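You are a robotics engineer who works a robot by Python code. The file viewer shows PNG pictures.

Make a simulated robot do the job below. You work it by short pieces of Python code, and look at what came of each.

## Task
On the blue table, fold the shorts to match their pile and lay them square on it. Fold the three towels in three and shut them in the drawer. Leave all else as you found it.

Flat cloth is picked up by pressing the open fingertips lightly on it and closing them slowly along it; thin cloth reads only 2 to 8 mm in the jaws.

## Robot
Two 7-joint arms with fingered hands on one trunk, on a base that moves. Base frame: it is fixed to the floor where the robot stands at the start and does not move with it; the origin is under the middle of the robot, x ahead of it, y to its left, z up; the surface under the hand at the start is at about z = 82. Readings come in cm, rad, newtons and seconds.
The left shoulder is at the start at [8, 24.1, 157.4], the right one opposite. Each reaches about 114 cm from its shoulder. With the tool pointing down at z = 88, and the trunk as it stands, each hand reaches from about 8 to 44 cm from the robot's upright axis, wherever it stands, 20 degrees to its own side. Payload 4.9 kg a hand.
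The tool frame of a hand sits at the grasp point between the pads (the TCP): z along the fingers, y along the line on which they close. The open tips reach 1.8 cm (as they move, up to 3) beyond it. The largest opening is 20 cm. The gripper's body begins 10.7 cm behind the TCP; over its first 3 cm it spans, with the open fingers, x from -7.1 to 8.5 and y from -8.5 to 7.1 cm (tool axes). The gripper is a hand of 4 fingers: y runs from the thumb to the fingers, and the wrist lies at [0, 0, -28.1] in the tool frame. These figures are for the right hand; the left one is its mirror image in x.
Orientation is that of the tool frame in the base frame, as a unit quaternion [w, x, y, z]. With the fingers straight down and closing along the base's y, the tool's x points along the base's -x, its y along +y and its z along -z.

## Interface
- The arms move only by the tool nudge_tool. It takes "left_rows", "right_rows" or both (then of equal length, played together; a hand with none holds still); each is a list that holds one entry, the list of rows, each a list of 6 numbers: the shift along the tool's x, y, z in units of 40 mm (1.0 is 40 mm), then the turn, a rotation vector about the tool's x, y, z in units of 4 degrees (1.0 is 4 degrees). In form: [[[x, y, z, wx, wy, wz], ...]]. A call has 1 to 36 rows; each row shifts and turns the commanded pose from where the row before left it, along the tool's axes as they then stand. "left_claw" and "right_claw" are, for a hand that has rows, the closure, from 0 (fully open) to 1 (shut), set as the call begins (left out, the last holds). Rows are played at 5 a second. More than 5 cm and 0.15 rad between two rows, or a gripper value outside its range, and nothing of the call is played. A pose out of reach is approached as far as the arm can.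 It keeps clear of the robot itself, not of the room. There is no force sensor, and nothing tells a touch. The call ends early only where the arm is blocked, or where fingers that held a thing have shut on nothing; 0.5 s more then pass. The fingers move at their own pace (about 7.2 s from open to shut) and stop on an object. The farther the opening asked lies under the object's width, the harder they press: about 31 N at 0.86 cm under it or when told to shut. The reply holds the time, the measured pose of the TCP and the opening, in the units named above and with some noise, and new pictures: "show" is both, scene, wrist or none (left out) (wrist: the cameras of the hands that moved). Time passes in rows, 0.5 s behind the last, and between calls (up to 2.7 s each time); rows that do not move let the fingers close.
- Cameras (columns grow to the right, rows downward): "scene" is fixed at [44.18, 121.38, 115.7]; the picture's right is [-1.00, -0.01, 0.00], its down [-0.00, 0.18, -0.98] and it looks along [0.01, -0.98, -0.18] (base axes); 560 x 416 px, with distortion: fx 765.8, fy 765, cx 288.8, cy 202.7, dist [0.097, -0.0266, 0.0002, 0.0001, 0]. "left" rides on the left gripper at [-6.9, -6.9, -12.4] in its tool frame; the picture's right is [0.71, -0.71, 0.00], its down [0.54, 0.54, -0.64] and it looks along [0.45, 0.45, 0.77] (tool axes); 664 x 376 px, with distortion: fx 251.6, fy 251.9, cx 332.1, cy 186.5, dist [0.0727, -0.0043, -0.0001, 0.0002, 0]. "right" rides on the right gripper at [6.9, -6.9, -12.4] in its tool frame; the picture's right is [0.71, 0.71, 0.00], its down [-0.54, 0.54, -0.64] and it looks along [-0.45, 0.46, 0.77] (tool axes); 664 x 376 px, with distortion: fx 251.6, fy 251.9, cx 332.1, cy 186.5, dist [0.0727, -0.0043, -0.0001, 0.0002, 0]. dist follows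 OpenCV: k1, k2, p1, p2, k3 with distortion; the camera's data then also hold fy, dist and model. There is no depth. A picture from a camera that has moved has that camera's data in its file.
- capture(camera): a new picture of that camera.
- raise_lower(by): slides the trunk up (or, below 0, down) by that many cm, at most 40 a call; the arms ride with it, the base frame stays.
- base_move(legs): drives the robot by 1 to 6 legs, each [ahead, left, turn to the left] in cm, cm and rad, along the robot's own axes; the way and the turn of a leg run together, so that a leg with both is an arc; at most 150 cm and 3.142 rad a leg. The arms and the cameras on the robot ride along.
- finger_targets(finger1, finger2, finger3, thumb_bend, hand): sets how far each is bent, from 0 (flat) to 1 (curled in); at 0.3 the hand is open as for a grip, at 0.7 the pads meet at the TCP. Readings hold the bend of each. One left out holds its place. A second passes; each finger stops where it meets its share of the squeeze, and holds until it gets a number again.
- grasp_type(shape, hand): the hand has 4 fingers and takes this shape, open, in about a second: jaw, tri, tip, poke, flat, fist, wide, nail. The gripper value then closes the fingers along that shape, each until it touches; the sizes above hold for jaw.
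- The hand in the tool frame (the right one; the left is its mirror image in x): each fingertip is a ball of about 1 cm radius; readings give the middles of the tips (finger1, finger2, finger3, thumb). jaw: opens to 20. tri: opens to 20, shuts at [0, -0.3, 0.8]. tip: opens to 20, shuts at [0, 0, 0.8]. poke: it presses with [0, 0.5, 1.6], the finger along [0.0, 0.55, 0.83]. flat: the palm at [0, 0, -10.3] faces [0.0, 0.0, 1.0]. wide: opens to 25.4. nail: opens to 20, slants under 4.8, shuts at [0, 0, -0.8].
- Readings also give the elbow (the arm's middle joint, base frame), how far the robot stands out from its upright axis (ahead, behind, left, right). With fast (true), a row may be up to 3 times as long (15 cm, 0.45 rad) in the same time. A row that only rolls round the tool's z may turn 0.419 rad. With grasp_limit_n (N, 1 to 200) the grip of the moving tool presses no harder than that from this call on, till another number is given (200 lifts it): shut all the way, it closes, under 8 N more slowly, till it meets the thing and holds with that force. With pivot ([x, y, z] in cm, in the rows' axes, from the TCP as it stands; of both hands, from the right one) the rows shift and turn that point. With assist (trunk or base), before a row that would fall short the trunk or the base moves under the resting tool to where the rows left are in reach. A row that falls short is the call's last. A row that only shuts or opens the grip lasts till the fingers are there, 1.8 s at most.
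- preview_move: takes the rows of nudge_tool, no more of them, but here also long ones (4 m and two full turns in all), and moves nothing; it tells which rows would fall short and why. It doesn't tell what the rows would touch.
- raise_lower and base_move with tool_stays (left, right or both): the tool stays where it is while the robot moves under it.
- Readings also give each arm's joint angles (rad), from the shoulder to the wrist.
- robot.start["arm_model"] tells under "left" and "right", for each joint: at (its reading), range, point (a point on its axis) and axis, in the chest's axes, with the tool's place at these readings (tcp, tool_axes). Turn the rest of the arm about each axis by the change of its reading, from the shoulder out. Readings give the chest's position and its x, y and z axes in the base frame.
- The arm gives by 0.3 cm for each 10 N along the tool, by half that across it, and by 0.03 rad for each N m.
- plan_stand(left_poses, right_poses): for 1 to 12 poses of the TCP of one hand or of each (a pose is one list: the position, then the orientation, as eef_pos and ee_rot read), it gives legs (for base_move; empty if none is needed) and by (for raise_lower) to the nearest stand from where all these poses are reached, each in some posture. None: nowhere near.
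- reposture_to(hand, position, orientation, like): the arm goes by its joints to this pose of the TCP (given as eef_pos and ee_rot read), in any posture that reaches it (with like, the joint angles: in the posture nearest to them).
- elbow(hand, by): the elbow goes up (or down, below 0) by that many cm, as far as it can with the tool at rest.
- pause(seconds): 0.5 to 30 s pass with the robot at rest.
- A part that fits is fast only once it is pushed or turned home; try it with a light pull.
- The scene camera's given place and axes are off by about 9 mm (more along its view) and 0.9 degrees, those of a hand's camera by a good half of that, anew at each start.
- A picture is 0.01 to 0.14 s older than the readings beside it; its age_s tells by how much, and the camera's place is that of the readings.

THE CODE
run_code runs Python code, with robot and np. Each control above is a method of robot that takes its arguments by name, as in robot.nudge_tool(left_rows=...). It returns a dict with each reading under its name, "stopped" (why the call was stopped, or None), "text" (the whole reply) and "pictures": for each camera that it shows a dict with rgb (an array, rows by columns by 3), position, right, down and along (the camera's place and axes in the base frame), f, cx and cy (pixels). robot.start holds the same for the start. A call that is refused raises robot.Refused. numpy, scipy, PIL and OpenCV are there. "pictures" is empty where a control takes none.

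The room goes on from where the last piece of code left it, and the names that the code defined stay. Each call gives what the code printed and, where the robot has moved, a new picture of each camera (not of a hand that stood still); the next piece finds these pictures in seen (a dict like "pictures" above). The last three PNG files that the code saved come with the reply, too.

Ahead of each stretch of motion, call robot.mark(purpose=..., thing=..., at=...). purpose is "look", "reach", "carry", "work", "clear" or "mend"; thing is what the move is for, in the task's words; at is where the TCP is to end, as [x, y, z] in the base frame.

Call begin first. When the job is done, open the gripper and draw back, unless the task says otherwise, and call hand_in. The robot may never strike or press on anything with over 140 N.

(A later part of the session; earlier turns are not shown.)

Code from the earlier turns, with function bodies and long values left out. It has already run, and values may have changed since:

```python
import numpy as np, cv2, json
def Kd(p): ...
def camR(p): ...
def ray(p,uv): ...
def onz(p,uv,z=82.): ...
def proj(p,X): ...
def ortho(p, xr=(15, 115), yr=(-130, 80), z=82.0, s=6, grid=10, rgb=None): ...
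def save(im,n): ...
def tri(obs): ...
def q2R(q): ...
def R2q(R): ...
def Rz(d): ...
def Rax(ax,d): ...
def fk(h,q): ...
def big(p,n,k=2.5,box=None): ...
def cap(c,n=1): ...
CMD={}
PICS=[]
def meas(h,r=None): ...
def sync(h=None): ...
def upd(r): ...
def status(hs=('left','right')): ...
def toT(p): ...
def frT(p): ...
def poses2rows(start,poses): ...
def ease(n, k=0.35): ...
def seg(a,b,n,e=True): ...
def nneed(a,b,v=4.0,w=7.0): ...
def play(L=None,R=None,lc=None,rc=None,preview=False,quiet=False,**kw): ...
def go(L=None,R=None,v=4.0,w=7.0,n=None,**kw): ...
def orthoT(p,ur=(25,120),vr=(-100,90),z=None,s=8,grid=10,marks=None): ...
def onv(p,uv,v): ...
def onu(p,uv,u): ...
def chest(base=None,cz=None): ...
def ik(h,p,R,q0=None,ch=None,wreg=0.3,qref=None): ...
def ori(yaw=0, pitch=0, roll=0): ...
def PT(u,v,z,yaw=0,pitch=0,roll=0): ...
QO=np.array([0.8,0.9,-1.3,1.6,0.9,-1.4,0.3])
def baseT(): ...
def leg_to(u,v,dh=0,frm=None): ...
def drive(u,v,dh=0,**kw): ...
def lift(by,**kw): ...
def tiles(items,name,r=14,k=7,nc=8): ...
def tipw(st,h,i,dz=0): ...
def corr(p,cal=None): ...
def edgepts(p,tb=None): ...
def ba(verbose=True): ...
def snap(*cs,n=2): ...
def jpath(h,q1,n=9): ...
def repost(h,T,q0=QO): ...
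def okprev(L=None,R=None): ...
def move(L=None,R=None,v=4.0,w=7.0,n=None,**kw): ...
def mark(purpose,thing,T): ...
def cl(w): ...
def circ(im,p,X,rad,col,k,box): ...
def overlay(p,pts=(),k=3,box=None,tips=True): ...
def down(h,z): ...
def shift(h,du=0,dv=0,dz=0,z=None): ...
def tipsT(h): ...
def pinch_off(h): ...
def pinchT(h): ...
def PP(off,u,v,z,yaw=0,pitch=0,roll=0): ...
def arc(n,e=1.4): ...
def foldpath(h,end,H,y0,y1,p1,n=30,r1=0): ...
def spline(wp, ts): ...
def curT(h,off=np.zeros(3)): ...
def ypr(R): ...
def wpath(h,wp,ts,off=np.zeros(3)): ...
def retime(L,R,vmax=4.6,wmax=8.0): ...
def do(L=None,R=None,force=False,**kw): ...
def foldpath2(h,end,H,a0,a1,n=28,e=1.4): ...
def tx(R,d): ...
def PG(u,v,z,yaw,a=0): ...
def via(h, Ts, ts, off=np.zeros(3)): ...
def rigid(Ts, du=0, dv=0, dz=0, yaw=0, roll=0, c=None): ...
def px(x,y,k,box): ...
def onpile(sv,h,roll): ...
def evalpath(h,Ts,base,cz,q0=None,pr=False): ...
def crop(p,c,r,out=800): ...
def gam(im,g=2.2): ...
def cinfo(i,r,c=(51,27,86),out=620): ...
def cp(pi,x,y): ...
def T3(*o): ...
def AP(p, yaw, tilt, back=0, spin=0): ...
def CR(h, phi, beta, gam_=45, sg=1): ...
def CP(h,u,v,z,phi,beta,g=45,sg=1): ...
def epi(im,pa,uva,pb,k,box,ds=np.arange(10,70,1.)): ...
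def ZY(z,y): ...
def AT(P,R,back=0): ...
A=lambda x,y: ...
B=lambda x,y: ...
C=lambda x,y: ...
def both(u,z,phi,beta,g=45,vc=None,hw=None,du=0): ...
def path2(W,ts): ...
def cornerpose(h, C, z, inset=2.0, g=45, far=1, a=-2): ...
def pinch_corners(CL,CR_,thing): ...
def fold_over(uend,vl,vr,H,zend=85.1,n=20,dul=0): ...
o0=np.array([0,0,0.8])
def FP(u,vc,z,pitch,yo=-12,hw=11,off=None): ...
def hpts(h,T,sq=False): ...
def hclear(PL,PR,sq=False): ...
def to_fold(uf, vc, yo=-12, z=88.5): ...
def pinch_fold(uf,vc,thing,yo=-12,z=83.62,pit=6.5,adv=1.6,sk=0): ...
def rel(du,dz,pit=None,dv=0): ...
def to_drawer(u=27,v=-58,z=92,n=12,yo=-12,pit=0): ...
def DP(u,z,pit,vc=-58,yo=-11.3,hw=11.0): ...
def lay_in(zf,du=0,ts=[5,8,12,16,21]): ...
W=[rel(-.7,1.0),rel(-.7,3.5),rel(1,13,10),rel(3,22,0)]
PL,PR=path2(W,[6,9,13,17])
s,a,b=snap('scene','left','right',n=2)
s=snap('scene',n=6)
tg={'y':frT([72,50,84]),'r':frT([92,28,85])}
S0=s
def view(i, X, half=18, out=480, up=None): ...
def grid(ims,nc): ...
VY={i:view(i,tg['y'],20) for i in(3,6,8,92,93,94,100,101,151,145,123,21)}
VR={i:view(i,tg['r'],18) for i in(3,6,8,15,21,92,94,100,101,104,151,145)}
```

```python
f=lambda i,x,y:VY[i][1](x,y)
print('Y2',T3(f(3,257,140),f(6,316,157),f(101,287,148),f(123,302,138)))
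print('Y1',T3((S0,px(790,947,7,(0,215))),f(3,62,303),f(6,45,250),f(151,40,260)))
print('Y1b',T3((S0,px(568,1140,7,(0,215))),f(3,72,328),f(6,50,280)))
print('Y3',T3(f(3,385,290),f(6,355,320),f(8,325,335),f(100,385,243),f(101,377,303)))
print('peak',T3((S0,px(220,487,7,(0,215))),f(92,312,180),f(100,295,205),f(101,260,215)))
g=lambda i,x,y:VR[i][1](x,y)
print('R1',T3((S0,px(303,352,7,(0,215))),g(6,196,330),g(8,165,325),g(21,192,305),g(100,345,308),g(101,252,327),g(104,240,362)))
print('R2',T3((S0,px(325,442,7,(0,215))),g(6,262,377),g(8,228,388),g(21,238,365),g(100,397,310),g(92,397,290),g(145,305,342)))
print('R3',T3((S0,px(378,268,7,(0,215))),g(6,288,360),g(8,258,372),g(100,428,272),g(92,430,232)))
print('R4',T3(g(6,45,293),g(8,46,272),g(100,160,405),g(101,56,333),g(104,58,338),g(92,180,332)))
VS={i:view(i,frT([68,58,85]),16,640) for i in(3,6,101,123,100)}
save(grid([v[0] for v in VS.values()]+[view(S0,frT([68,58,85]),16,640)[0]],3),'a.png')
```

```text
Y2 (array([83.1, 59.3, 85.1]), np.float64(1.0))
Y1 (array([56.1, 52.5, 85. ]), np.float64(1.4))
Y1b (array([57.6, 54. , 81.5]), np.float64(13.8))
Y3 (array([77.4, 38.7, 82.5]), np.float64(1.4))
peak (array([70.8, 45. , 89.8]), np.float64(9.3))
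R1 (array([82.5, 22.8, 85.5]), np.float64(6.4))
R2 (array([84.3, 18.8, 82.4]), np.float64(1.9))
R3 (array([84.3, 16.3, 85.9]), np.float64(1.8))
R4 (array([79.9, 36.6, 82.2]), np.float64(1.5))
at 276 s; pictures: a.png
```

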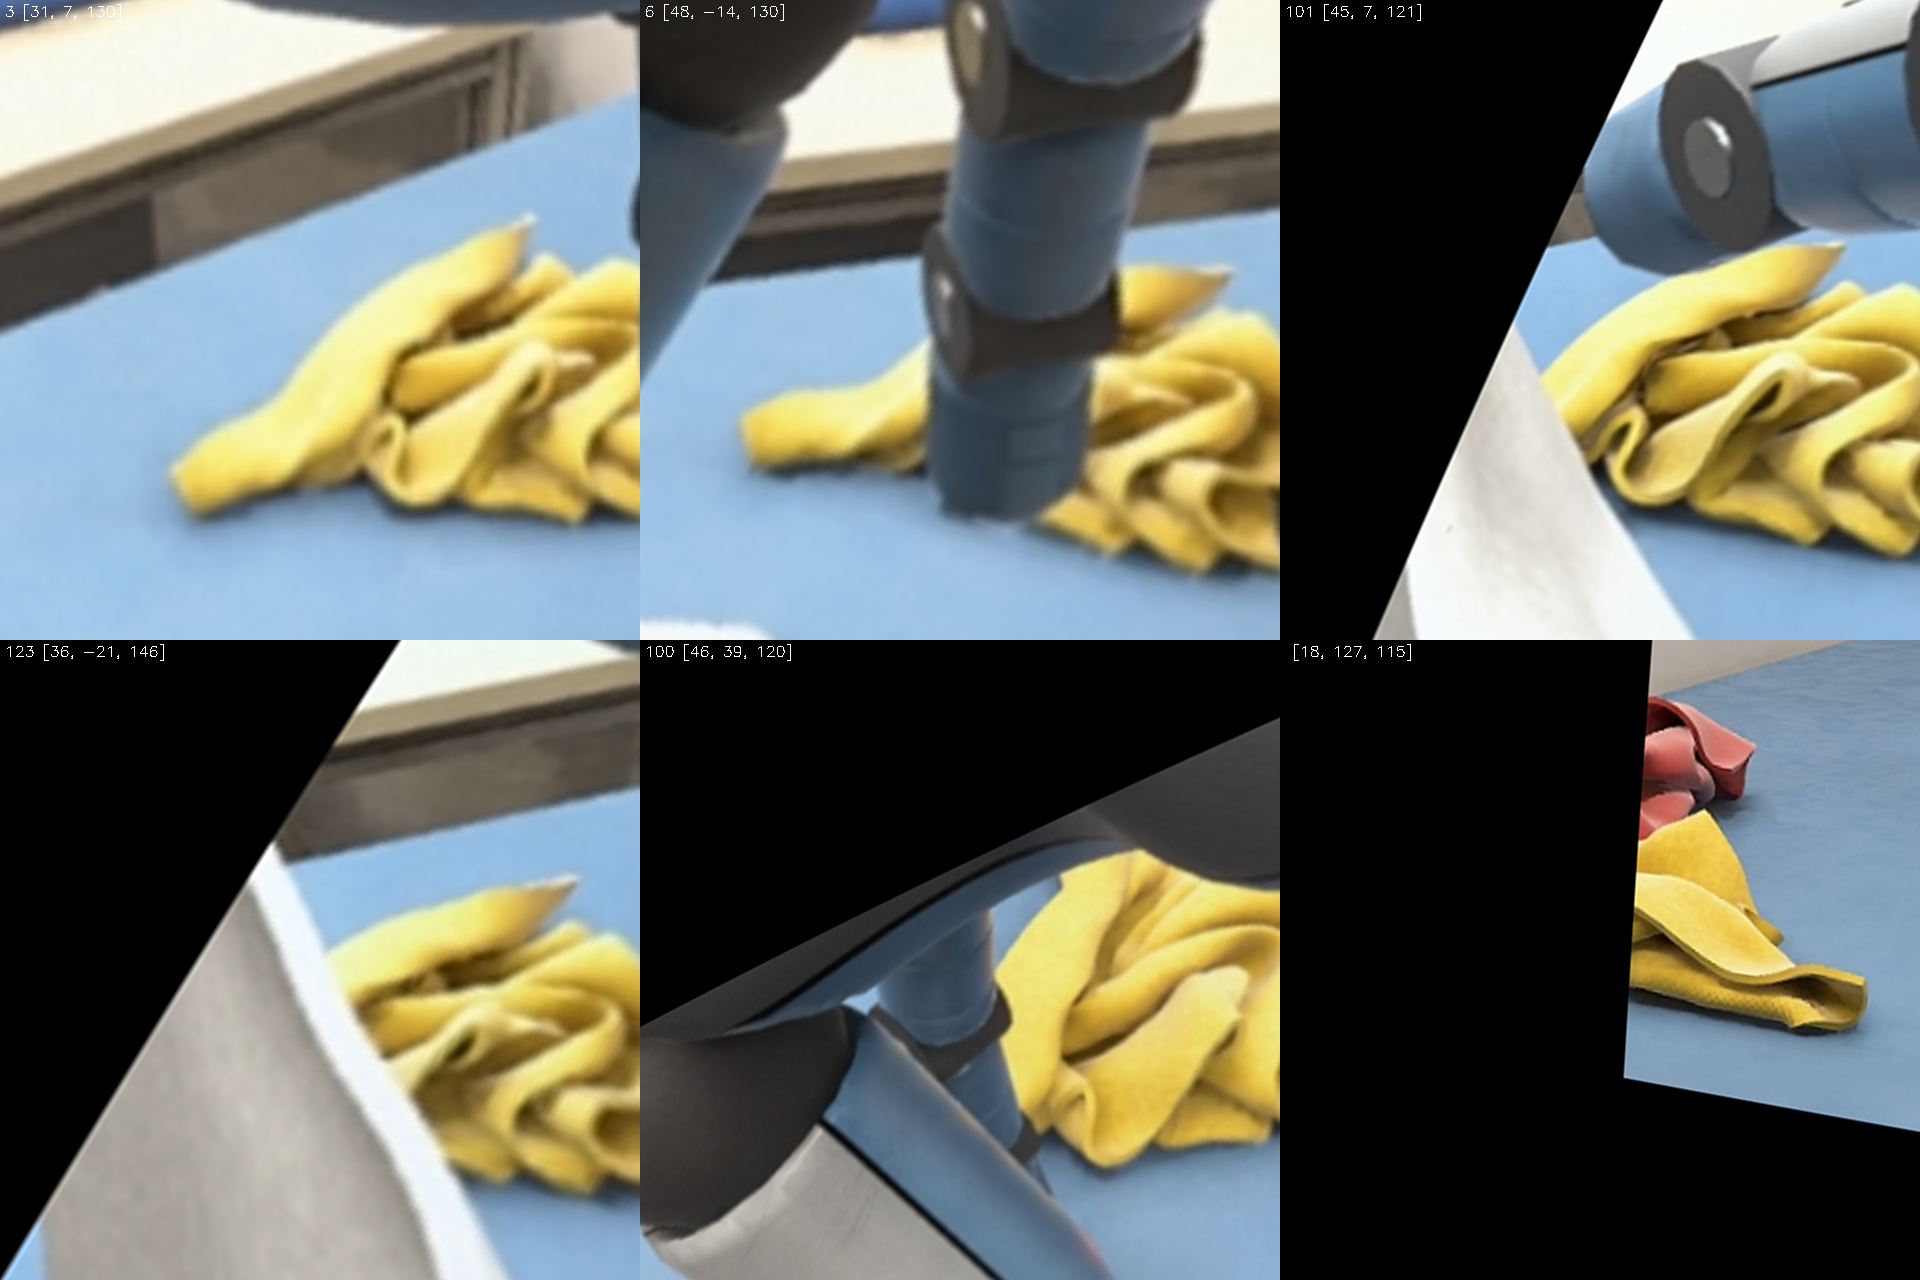

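```python
Y1=np.array([56.1,52.5,85.0]);Y2=np.array([83.1,59.3,85.1])
for base in[(8,38,-10),(8,32,0),(10,30,-10),(8,28,10),(8,44,-20)]:
    L=[AP(Y2+[0,0,0],-121,10,12),AP(Y2,-121,10,0.8),AP(Y2,-121,30,0.8),AP(Y2,-90,30,0.8)]
    R=[AP(Y1,-30,40,12),AP(Y1,-30,40,0.8),AP(Y1,0,40,0.8),AP(Y1,-60,40,0.8)]
    print(base,[evalpath('left',[t],base,152.4,QO) for t in L],[evalpath('right',[t],base,152.4,QO) for t in R])
print(QO)
```

```text
(8, 38, -10) [(np.float64(0.56), np.float64(0.0)), (np.float64(0.68), np.float64(0.0)), (np.float64(0.54), np.float64(0.0)), (np.float64(0.72), np.float64(0.0))] [(np.float64(0.11), np.float64(0.0)), (np.float64(0.26), np.float64(0.0)), (np.float64(0.59), np.float64(0.0)), (np.float64(0.21), np.float64(0.0))]
(8, 32, 0) [(np.float64(0.55), np.float64(0.0)), (np.float64(0.68), np.float64(0.0)), (np.float64(0.18), np.float64(0.6)), (np.float64(0.7), np.float64(0.0))] [(np.float64(0.1), np.float64(0.0)), (np.float64(0.21), np.float64(0.0)), (np.float64(0.5), np.float64(0.0)), (np.float64(0.21), np.float64(0.0))]
(10, 30, -10) [(np.float64(0.56), np.float64(0.0)), (np.float64(0.67), np.float64(0.0)), (np.float64(0.5), np.float64(0.0)), (np.float64(0.66), np.float64(0.0))] [(np.float64(0.11), np.float64(0.0)), (np.float64(0.28), np.float64(0.0)), (np.float64(0.5), np.float64(0.0)), (np.float64(0.3), np.float64(0.0))]
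(8, 28, 10) [(np.float64(0.55), np.float64(0.0)), (np.float64(0.58), np.float64(0.0)), (np.float64(0.16), np.float64(3.9)), (np.float64(0.42), np.float64(0.0))] [(np.float64(0.1), np.float64(0.0)), (np.float64(0.19), np.float64(0.0)), (np.float64(0.45), np.float64(0.0)), (np.float64(0.19), np.float64(0.0))]
(8, 44, -20) [(np.float64(0.58), np.float64(0.0)), (np.float64(0.69), np.float64(0.0)), (np.float64(0.55), np.float64(0.0)), (np.float64(0.58), np.float64(0.0))] [(np.float64(0.14), np.float64(0.0)), (np.float64(0.31), np.float64(0.0)), (np.float64(0.69), np.float64(0.0)), (np.float64(0.21), np.float64(0.0))]
[ 0.8  0.9 -1.3  1.6  0.9 -1.4  0.3]
at 276 s; pictures: none, as the robot has not moved
```

```python
mark('reach','yellow towel',frT(Y1))
r=drive(8,40,-15)
print(curT('left'),curT('right'),ypr(CMD['left'][1]),ypr(CMD['right'][1]))
s,a,b=snap('scene','left','right',n=2); iA,iB=a,b
V2={k:view(p,frT([70,52,85]),20,800) for k,p in(('a',a),('b',b))}
save(grid([v[0] for v in V2.values()],2),'a.png')
```

```text
left pos [53.04 13.55 88.32] T [49.02 24.37 88.32] err [0. 0. 0.] rot err deg 0.0 w 5.06 q [0.613, 0.553, -1.761, 1.859, 0.548, -1.716, 2.03] elbow [57.6, 54.9, 114.0]
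right pos [63.77 -5.8  88.23] T [63.57  7.7  88.23] err [0. 0. 0.] rot err deg 0.0 w 5.11 q [0.702, 1.246, -2.084, 1.635, 1.168, -1.11, 0.354] elbow [32.2, -24.3, 136.3]
t 279.0 stopped None base [16.21, 37.89, -0.464] chest [16.83, 37.5, 152.47]
baseT [  7.91  40.45 -14.49]
[49.02129135 24.36713143 88.32      ] [63.56902467  7.69623298 88.23      ] [28.77289008 -0.15188639 -0.05659607] [28.93323296 -0.15177577 -0.05679684]
at 279 s; pictures: scene, right, left, a.png
```

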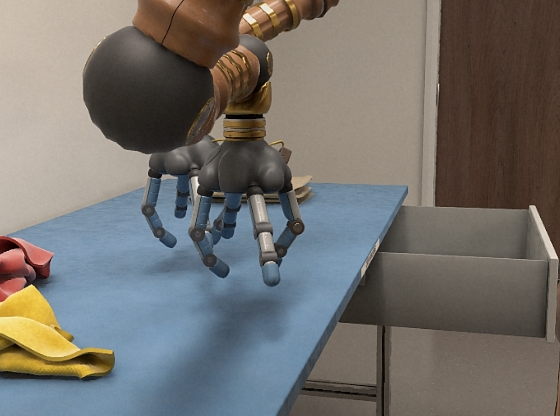

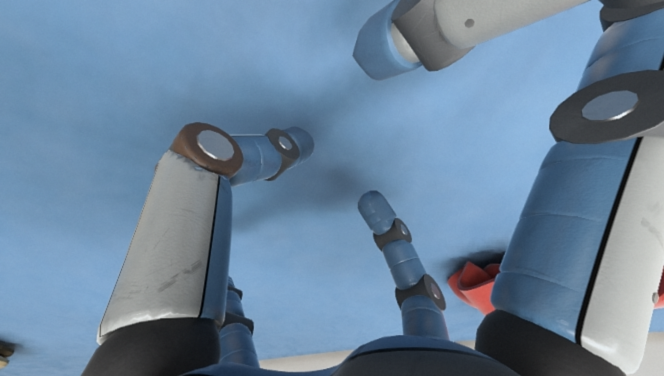

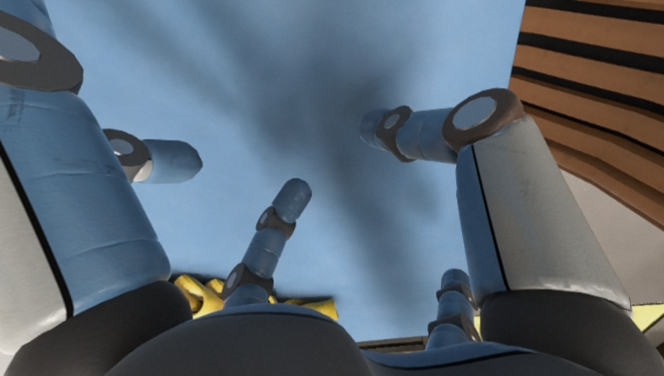

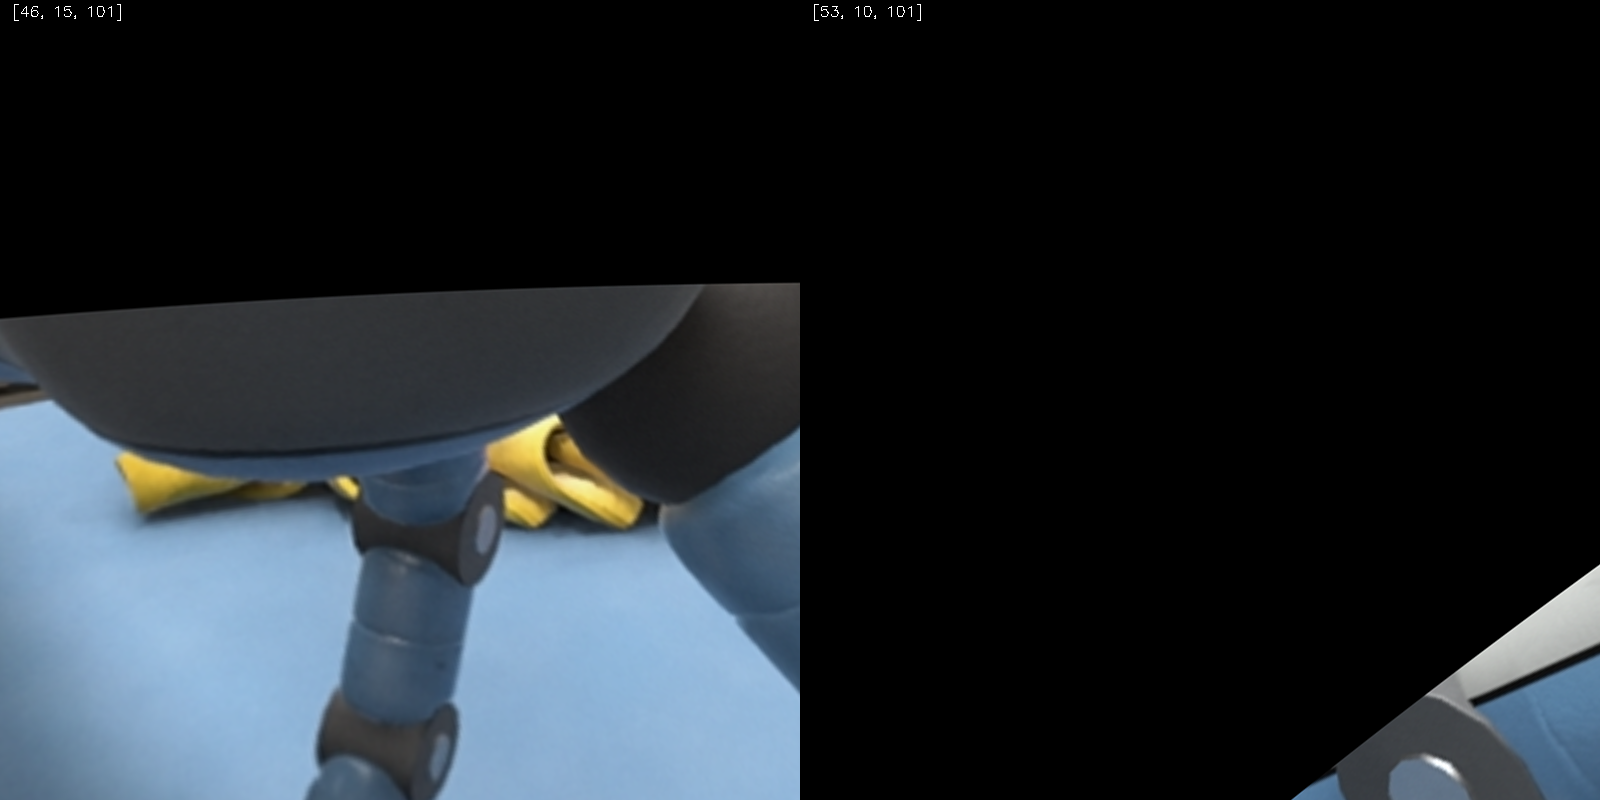

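```python
TL=AP(Y2,-115,15,10);TR=AP(Y1,-20,35,10)
PL=via('left',[PT(50,33,95,15),PT(68,53,100,-55),TL],[6,15,25])
PR=via('right',[PT(63,8,90,26),PT(53,30,95,0,15),TR],[6,16,25])
print(hclear(PL,PR)); print(evalpath('left',PL[::2],None,None),evalpath('right',PR[::2],None,None))
if hclear(PL,PR).min()>1:
    r=do(PL,PR,lc=cl(3.2),rc=cl(3.2))
    s,a,b=snap('scene','left','right',n=2); iA2,iB2,iS2=a,b,s
    save(overlay(a,[frT(Y2),frT(Y1)],2.8,None,False),'a.png');save(overlay(b,[frT(Y1),frT(Y2)],2.8,None,False),'b.png')
```

```text
[ 2.2  2.2  2.1  1.8  1.9  2.1  3.4  3.9  3.9  3.5  3.1  2.9  3.2  3.6  4.1  4.7  5.5  6.4  7.2  8.1  9.  10.1 11.1 12.3 13.7]
(np.float64(0.39), np.float64(0.0)) (np.float64(0.32), np.float64(0.0))
left pos [95.35 42.7  94.77] T [84.28 61.74 94.77] err [0.1  0.07 0.01] rot err deg 0.4 w 3.22 q [1.056, 1.248, -1.866, 1.37, 1.573, -1.178, -1.436] elbow [71.6, 75.7, 137.1]
right pos [61.17 42.69 93.17] T [50.86 54.56 93.17] err [ 0.17  0.07 -0.02] rot err deg 0.2 w 3.08 q [-0.234, 0.716, -1.682, 1.705, 0.152, -1.868, 1.974] elbow [41.7, 10.0, 118.4]
t 285.1 stopped None base [16.21, 37.89, -0.464] chest [17.06, 37.97, 152.41]
at 285 s; pictures: scene, right, left, a.png, b.png
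```

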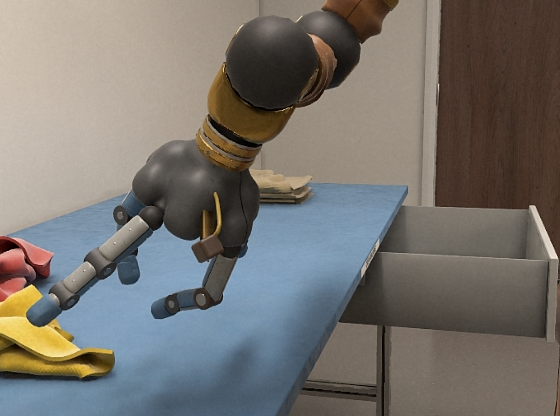

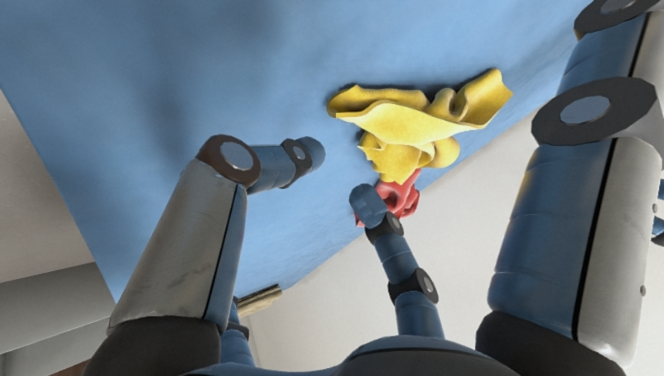

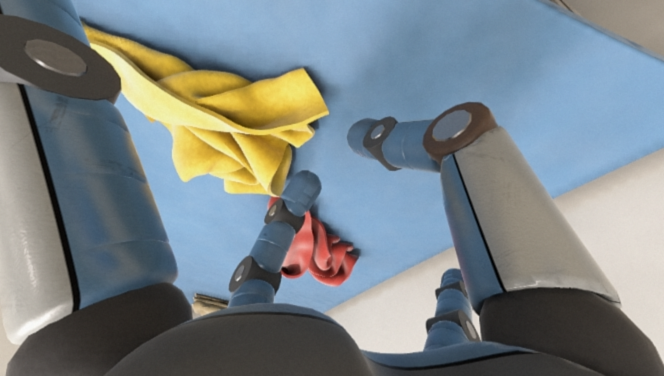

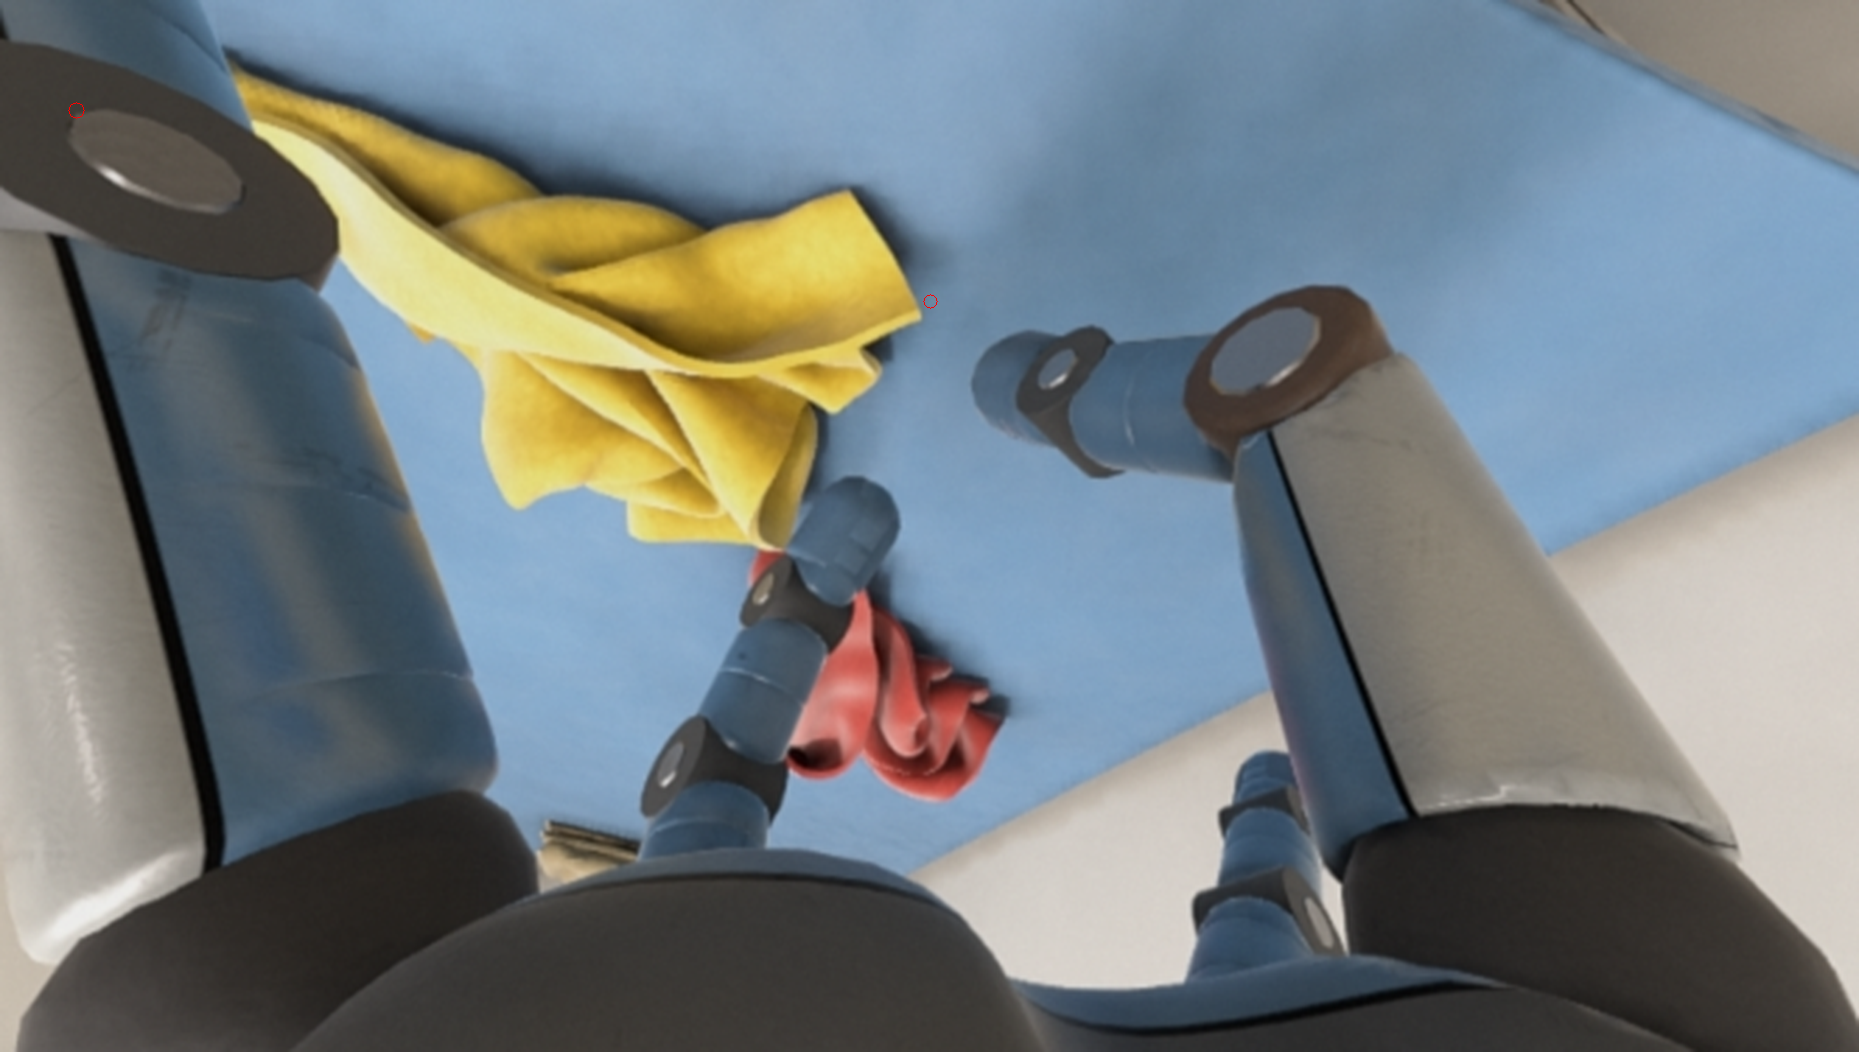

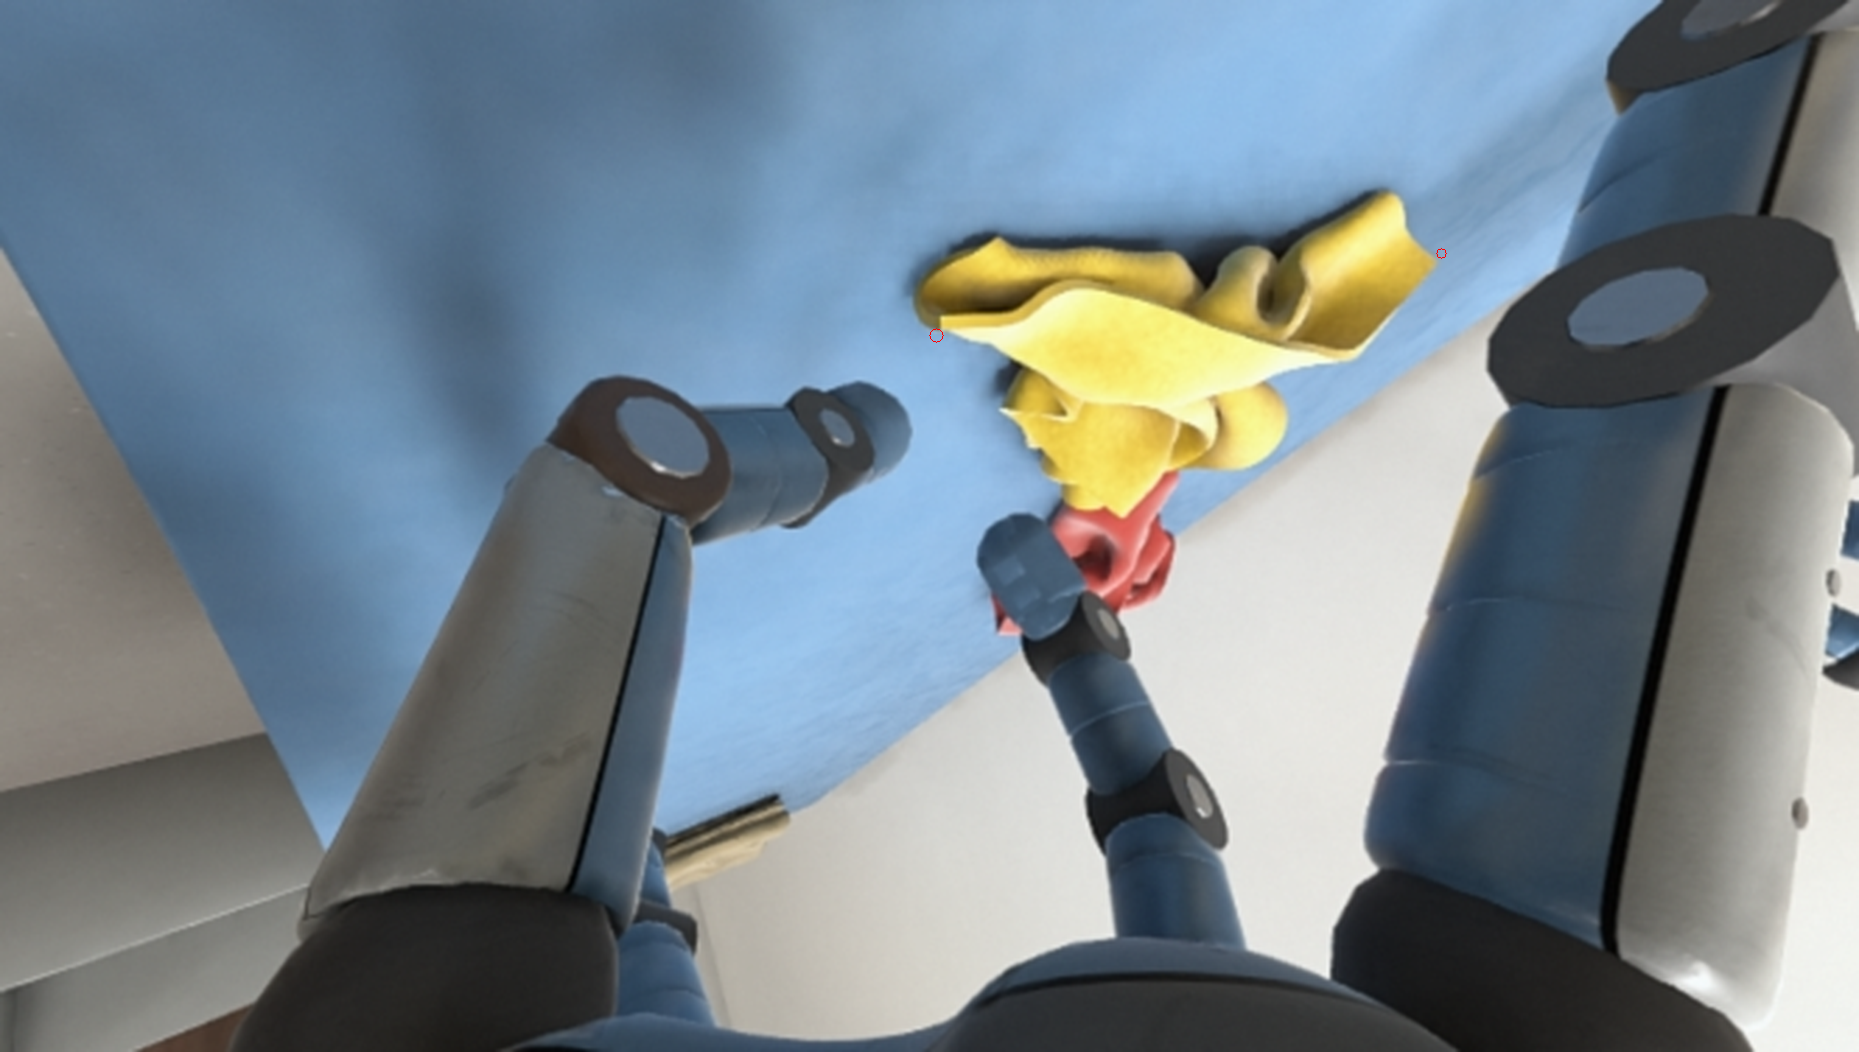

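```python
A=lambda x,y:(iA2,px(x,y,2.8,(0,0))); B=lambda x,y:(iB2,px(x,y,2.8,(0,0)))
print('Y2',T3(A(920,318),B(1437,258)),T3(A(920,318),B(1437,258),f(3,257,140),f(6,316,157),f(101,287,148),f(123,302,138)))
print('P2',T3(A(850,192),B(1392,194)))
print('Y1',T3(B(941,320),(S0,px(790,955,7,(0,215)))),T3(B(941,320),(S0,px(790,955,7,(0,215))),f(3,62,303),f(6,45,250),f(151,40,260)))
print('P1',T3(B(998,238),(S0,px(568,1140,7,(0,215)))))
# hem: match two polylines by epipolar closeness
def match(pa,A_,pb,B_,n=25):
    A_=np.array(A_,float);B_=np.array(B_,float)
    def rs(P,m):
        d=np.r_[0,np.cumsum(np.linalg.norm(np.diff(P,axis=0),axis=1))]; t=np.linspace(0,d[-1],m); return np.c_[np.interp(t,d,P[:,0]),np.interp(t,d,P[:,1])]
    out=[]
    for a_ in rs(A_,n):
        c=[T3((pa,a_),(pb,b_)) for b_ in rs(B_,120)]; k=int(np.argmin([x[1] for x in c])); out.append((k,c[k][0].tolist(),float(c[k][1])))
    return out
hemA=[px(x,y,2.8,(0,0)) for x,y in[(920,318),(870,335),(820,356),(760,369),(700,367),(650,350),(590,320),(520,288),(450,248),(390,203),(330,150),(280,125)]]
hemB=[px(x,y,2.8,(0,0)) for x,y in[(1437,258),(1400,297),(1375,330),(1352,356),(1300,347),(1250,338),(1200,318),(1150,297),(1090,284),(1055,288),(1025,312),(990,321),(941,320)]]
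for o in match(iA2,hemA,iB2,hemB,12): print(o)
Va=view(iA2,frT([81,58,85]),9,640);Vb=view(iB2,frT([81,58,85]),9,640);Vc=view(iB2,frT([58,53,84]),7,640);Vd=view(S0,frT([58,53,84]),7,640);Ve=view(iA,frT([58,53,84]),7,640);Vf=view(101,frT([81,58,85]),9,640)
save(grid([Va[0],Vb[0],Vf[0],Vc[0],Vd[0],Ve[0]],3),'a.png')
```

```text
Y2 (array([83. , 58.9, 85.3]), np.float64(2.1)) (array([82.9, 59. , 85.3]), np.float64(2.7))
P2 (array([79.4, 60.1, 82.6]), np.float64(0.4))
Y1 (array([55.6, 53.4, 85.2]), np.float64(0.1)) (array([56.2, 52.8, 84.8]), np.float64(2.0))
P1 (array([58.7, 54.8, 82.5]), np.float64(0.1))
(2, [83.0, 58.7, 85.3], 0.4)
(11, [81.3, 57.4, 86.1], 0.1)
(59, [78.8, 50.7, 81.0], 0.1)
(39, [77.4, 54.0, 86.1], 0.1)
(29, [75.9, 55.7, 88.3], 0.0)
(32, [74.1, 55.9, 88.4], 0.1)
(37, [72.2, 55.9, 88.2], 0.1)
(44, [70.3, 55.7, 87.8], 0.0)
(21, [70.5, 58.3, 90.0], 0.2)
(62, [66.4, 55.4, 86.3], 0.1)
(74, [64.3, 55.2, 85.2], 0.0)
(84, [62.3, 55.0, 84.6], 0.0)
at 285 s; pictures: a.png
```

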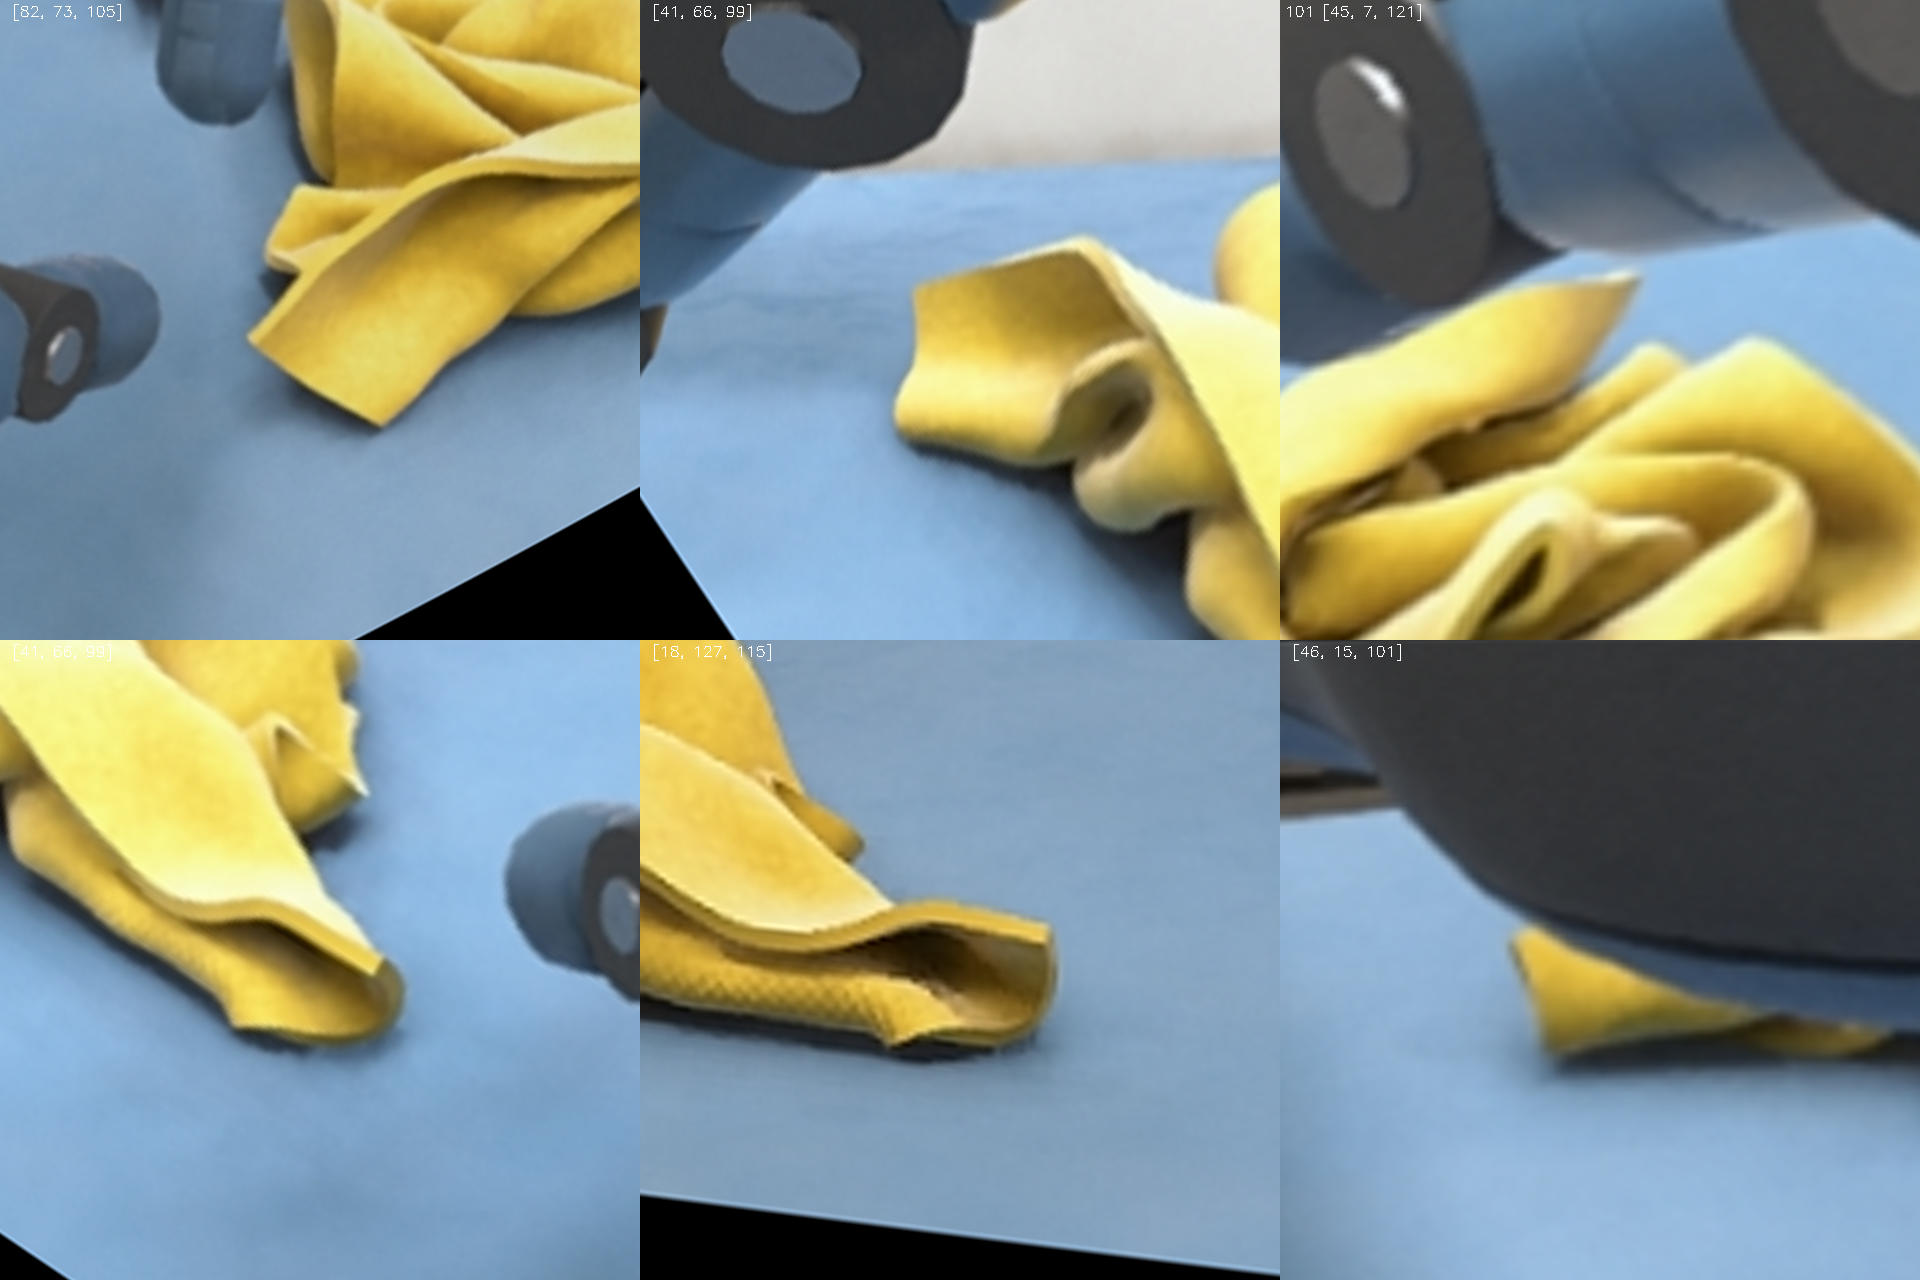

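```python
yL=np.array([np.cos(np.radians(-68))*np.cos(np.radians(9)),np.sin(np.radians(-68))*np.cos(np.radians(9)),-np.sin(np.radians(9))])
xL=np.array([0.927,0.375,0]); zL=np.cross(xL,yL); zL*=np.sign(-zL[2]); zL=zL*np.cos(np.radians(5))-xL*np.sin(np.radians(5))
RL=ZY(zL,yL); pL=np.array([81.3,58.3,85.1]); pR=np.array([57.3,52.3,84.8])
RR=AP(pR,-58,35)[1]
PL=via('left',[AT(pL,RL,5),AT(pL,RL,0)],[8,14],o0)
PR=via('right',[AT(pR,RR,5),AT(pR,RR,0)],[8,14],o0)
print(hclear(PL,PR),hclear(PL,PR,True)[-1]); print(evalpath('left',PL[::2],None,None),evalpath('right',PR[::2],None,None),zL)
```

```text
[11.1  9.2  8.   7.6  7.8  8.3  8.8  9.3  9.   8.5  8.1  7.6  6.8  5.9] 3.6
(np.float64(0.58), np.float64(0.0)) (np.float64(0.26), np.float64(0.0)) [-0.13923307  0.11177952 -0.98390717]
at 285 s; pictures: none, as the robot has not moved
```

```python
mark('reach','yellow towel',PR[-1])
r=do(PL,PR)
s,a,b=snap('scene','left','right',n=2)
print(tipsT('left'),tipsT('right'))
save(np.hstack([overlay(a,[frT(pL)],3.5,(200,50,470,260),False),overlay(b,[frT(pR)],3.5,(194,50,464,260),False)]),'a.png')
save(overlay(s,[frT(pR)],7,(40,290,190,390),False),'b.png')
```

```text
left pos [91.81 39.69 85.96] T [81.45 58.05 85.96] err [ 0.01 -0.16  0.07] rot err deg 0.2 w 3.22 q [0.805, 1.201, -2.004, 1.272, 1.34, -1.244, -0.316] elbow [74.4, 65.6, 134.7]
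right pos [66.87 39.56 85.4 ] T [57.09 52.7  85.4 ] err [ 0.04  0.   -0.06] rot err deg 0.2 w 3.08 q [-0.564, 0.691, -1.257, 1.105, 0.225, -1.831, 2.342] elbow [41.5, 19.4, 118.9]
t 289.1 stopped None base [16.21, 37.89, -0.464] chest [17.07, 37.9, 152.54]
[[82.3, 55.87, 84.91], [80.47, 60.54, 85.63]] [[58.39, 50.52, 86.19], [56.23, 54.12, 83.32]]
at 289 s; pictures: scene, right, left, a.png, b.png
```

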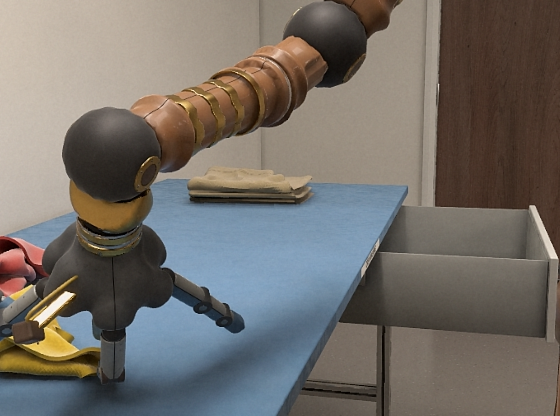

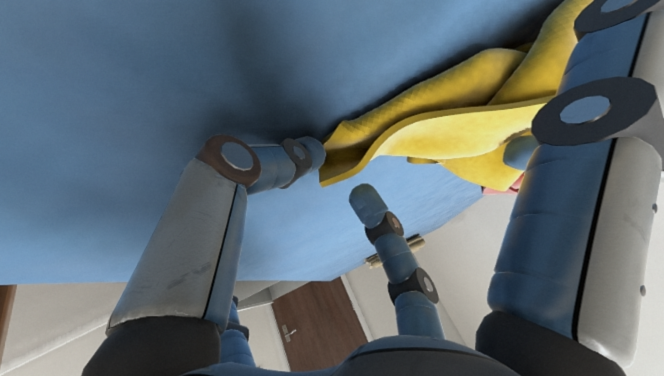

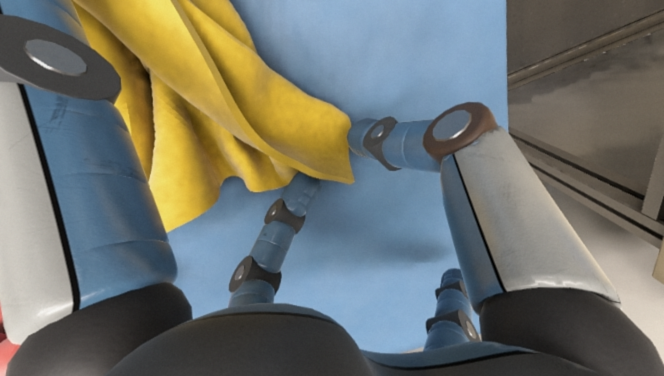

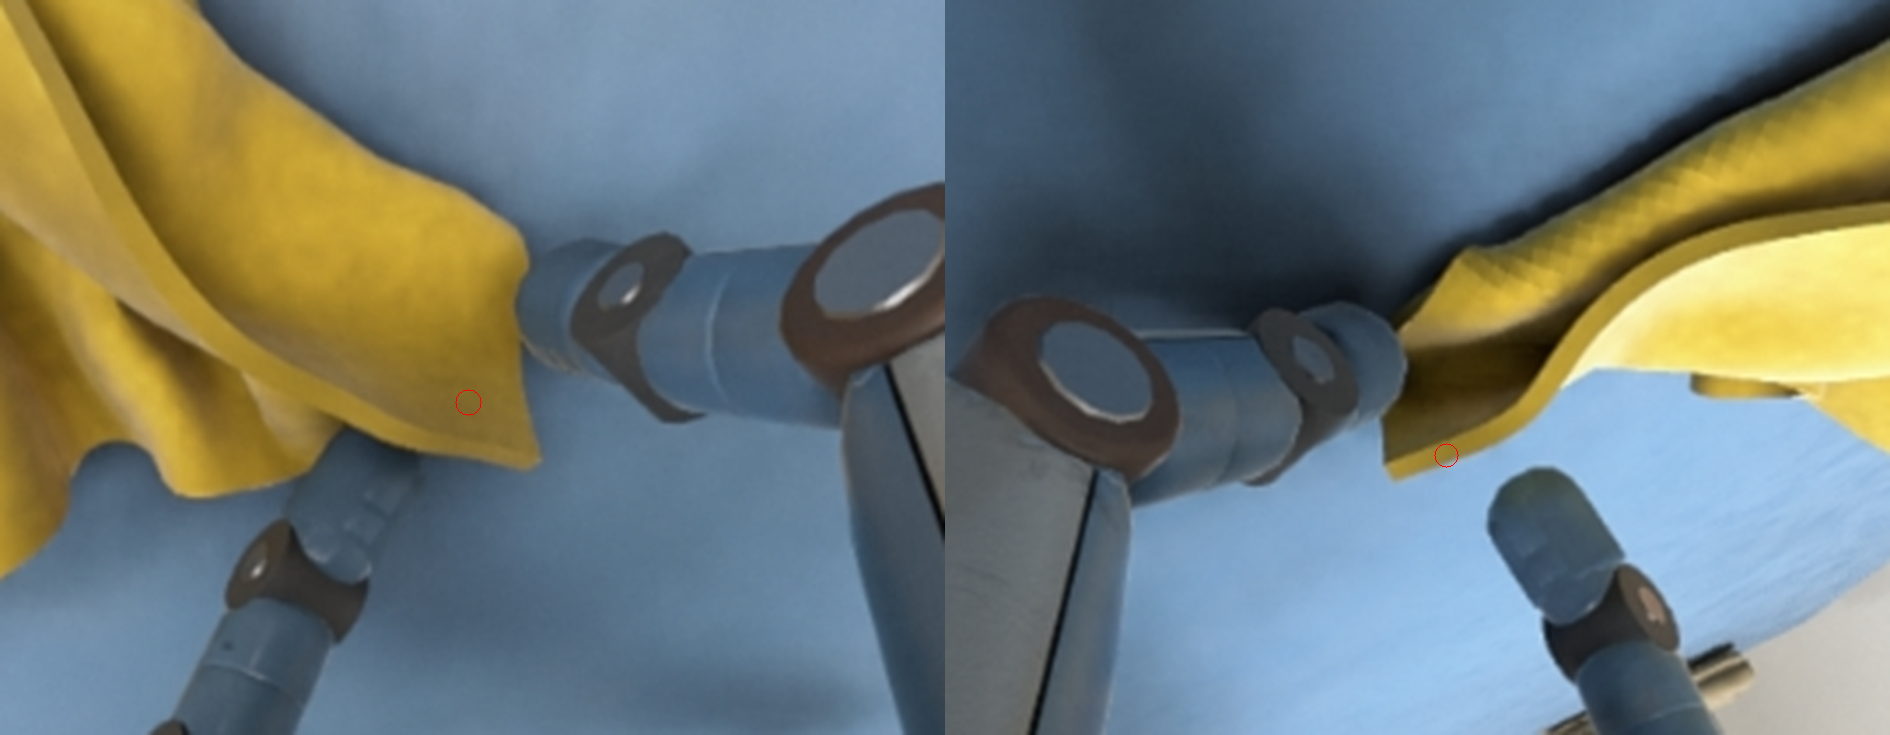

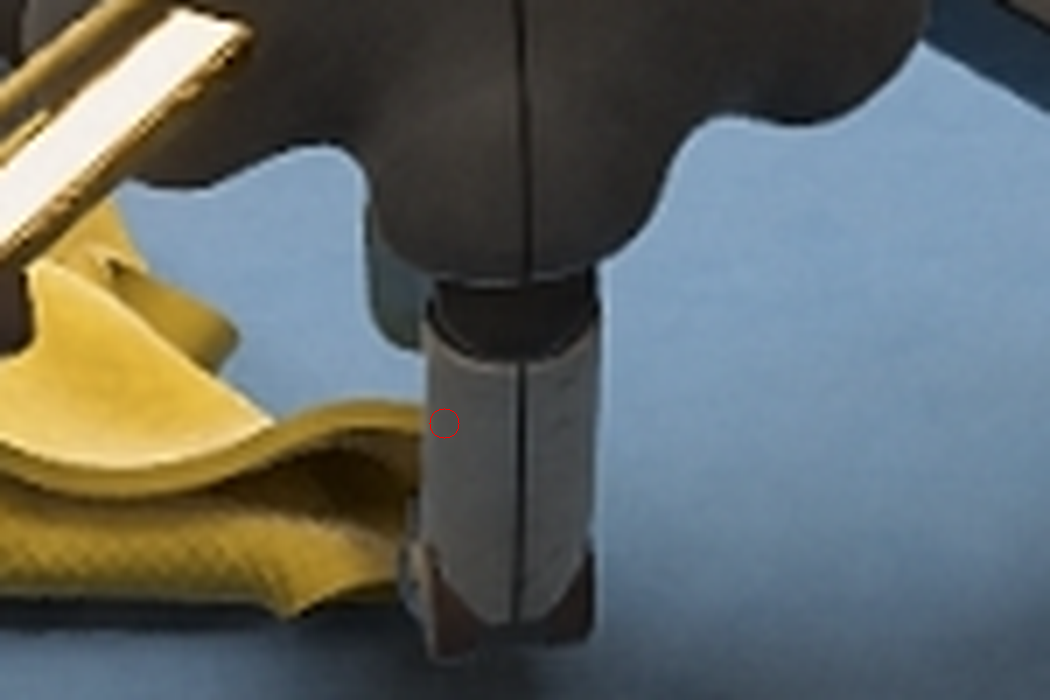

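```python
c2=T3((a,px(535,460,3.5,(200,50))),A(920,318),B(1437,258),f(101,287,148)); c1=T3((b,px(443,470,3.5,(194,50))),B(941,320),(S0,px(790,955,7,(0,215))),f(151,40,260))
print(c2,c1,T3((b,px(443,470,3.5,(194,50))),B(941,320)),T3((a,px(535,460,3.5,(200,50))),A(920,318)))
print(c2[0]-pL,c1[0]-pR)
```

```text
(array([82.9, 59. , 85.3]), np.float64(2.6)) (array([56.1, 52.7, 84.7]), np.float64(1.8)) (array([56.1, 53. , 84.8]), np.float64(0.5)) (array([82.9, 59. , 85.5]), np.float64(2.2))
[1.6 0.7 0.2] [-1.2  0.4 -0.1]
at 289 s; pictures: none, as the robot has not moved
```

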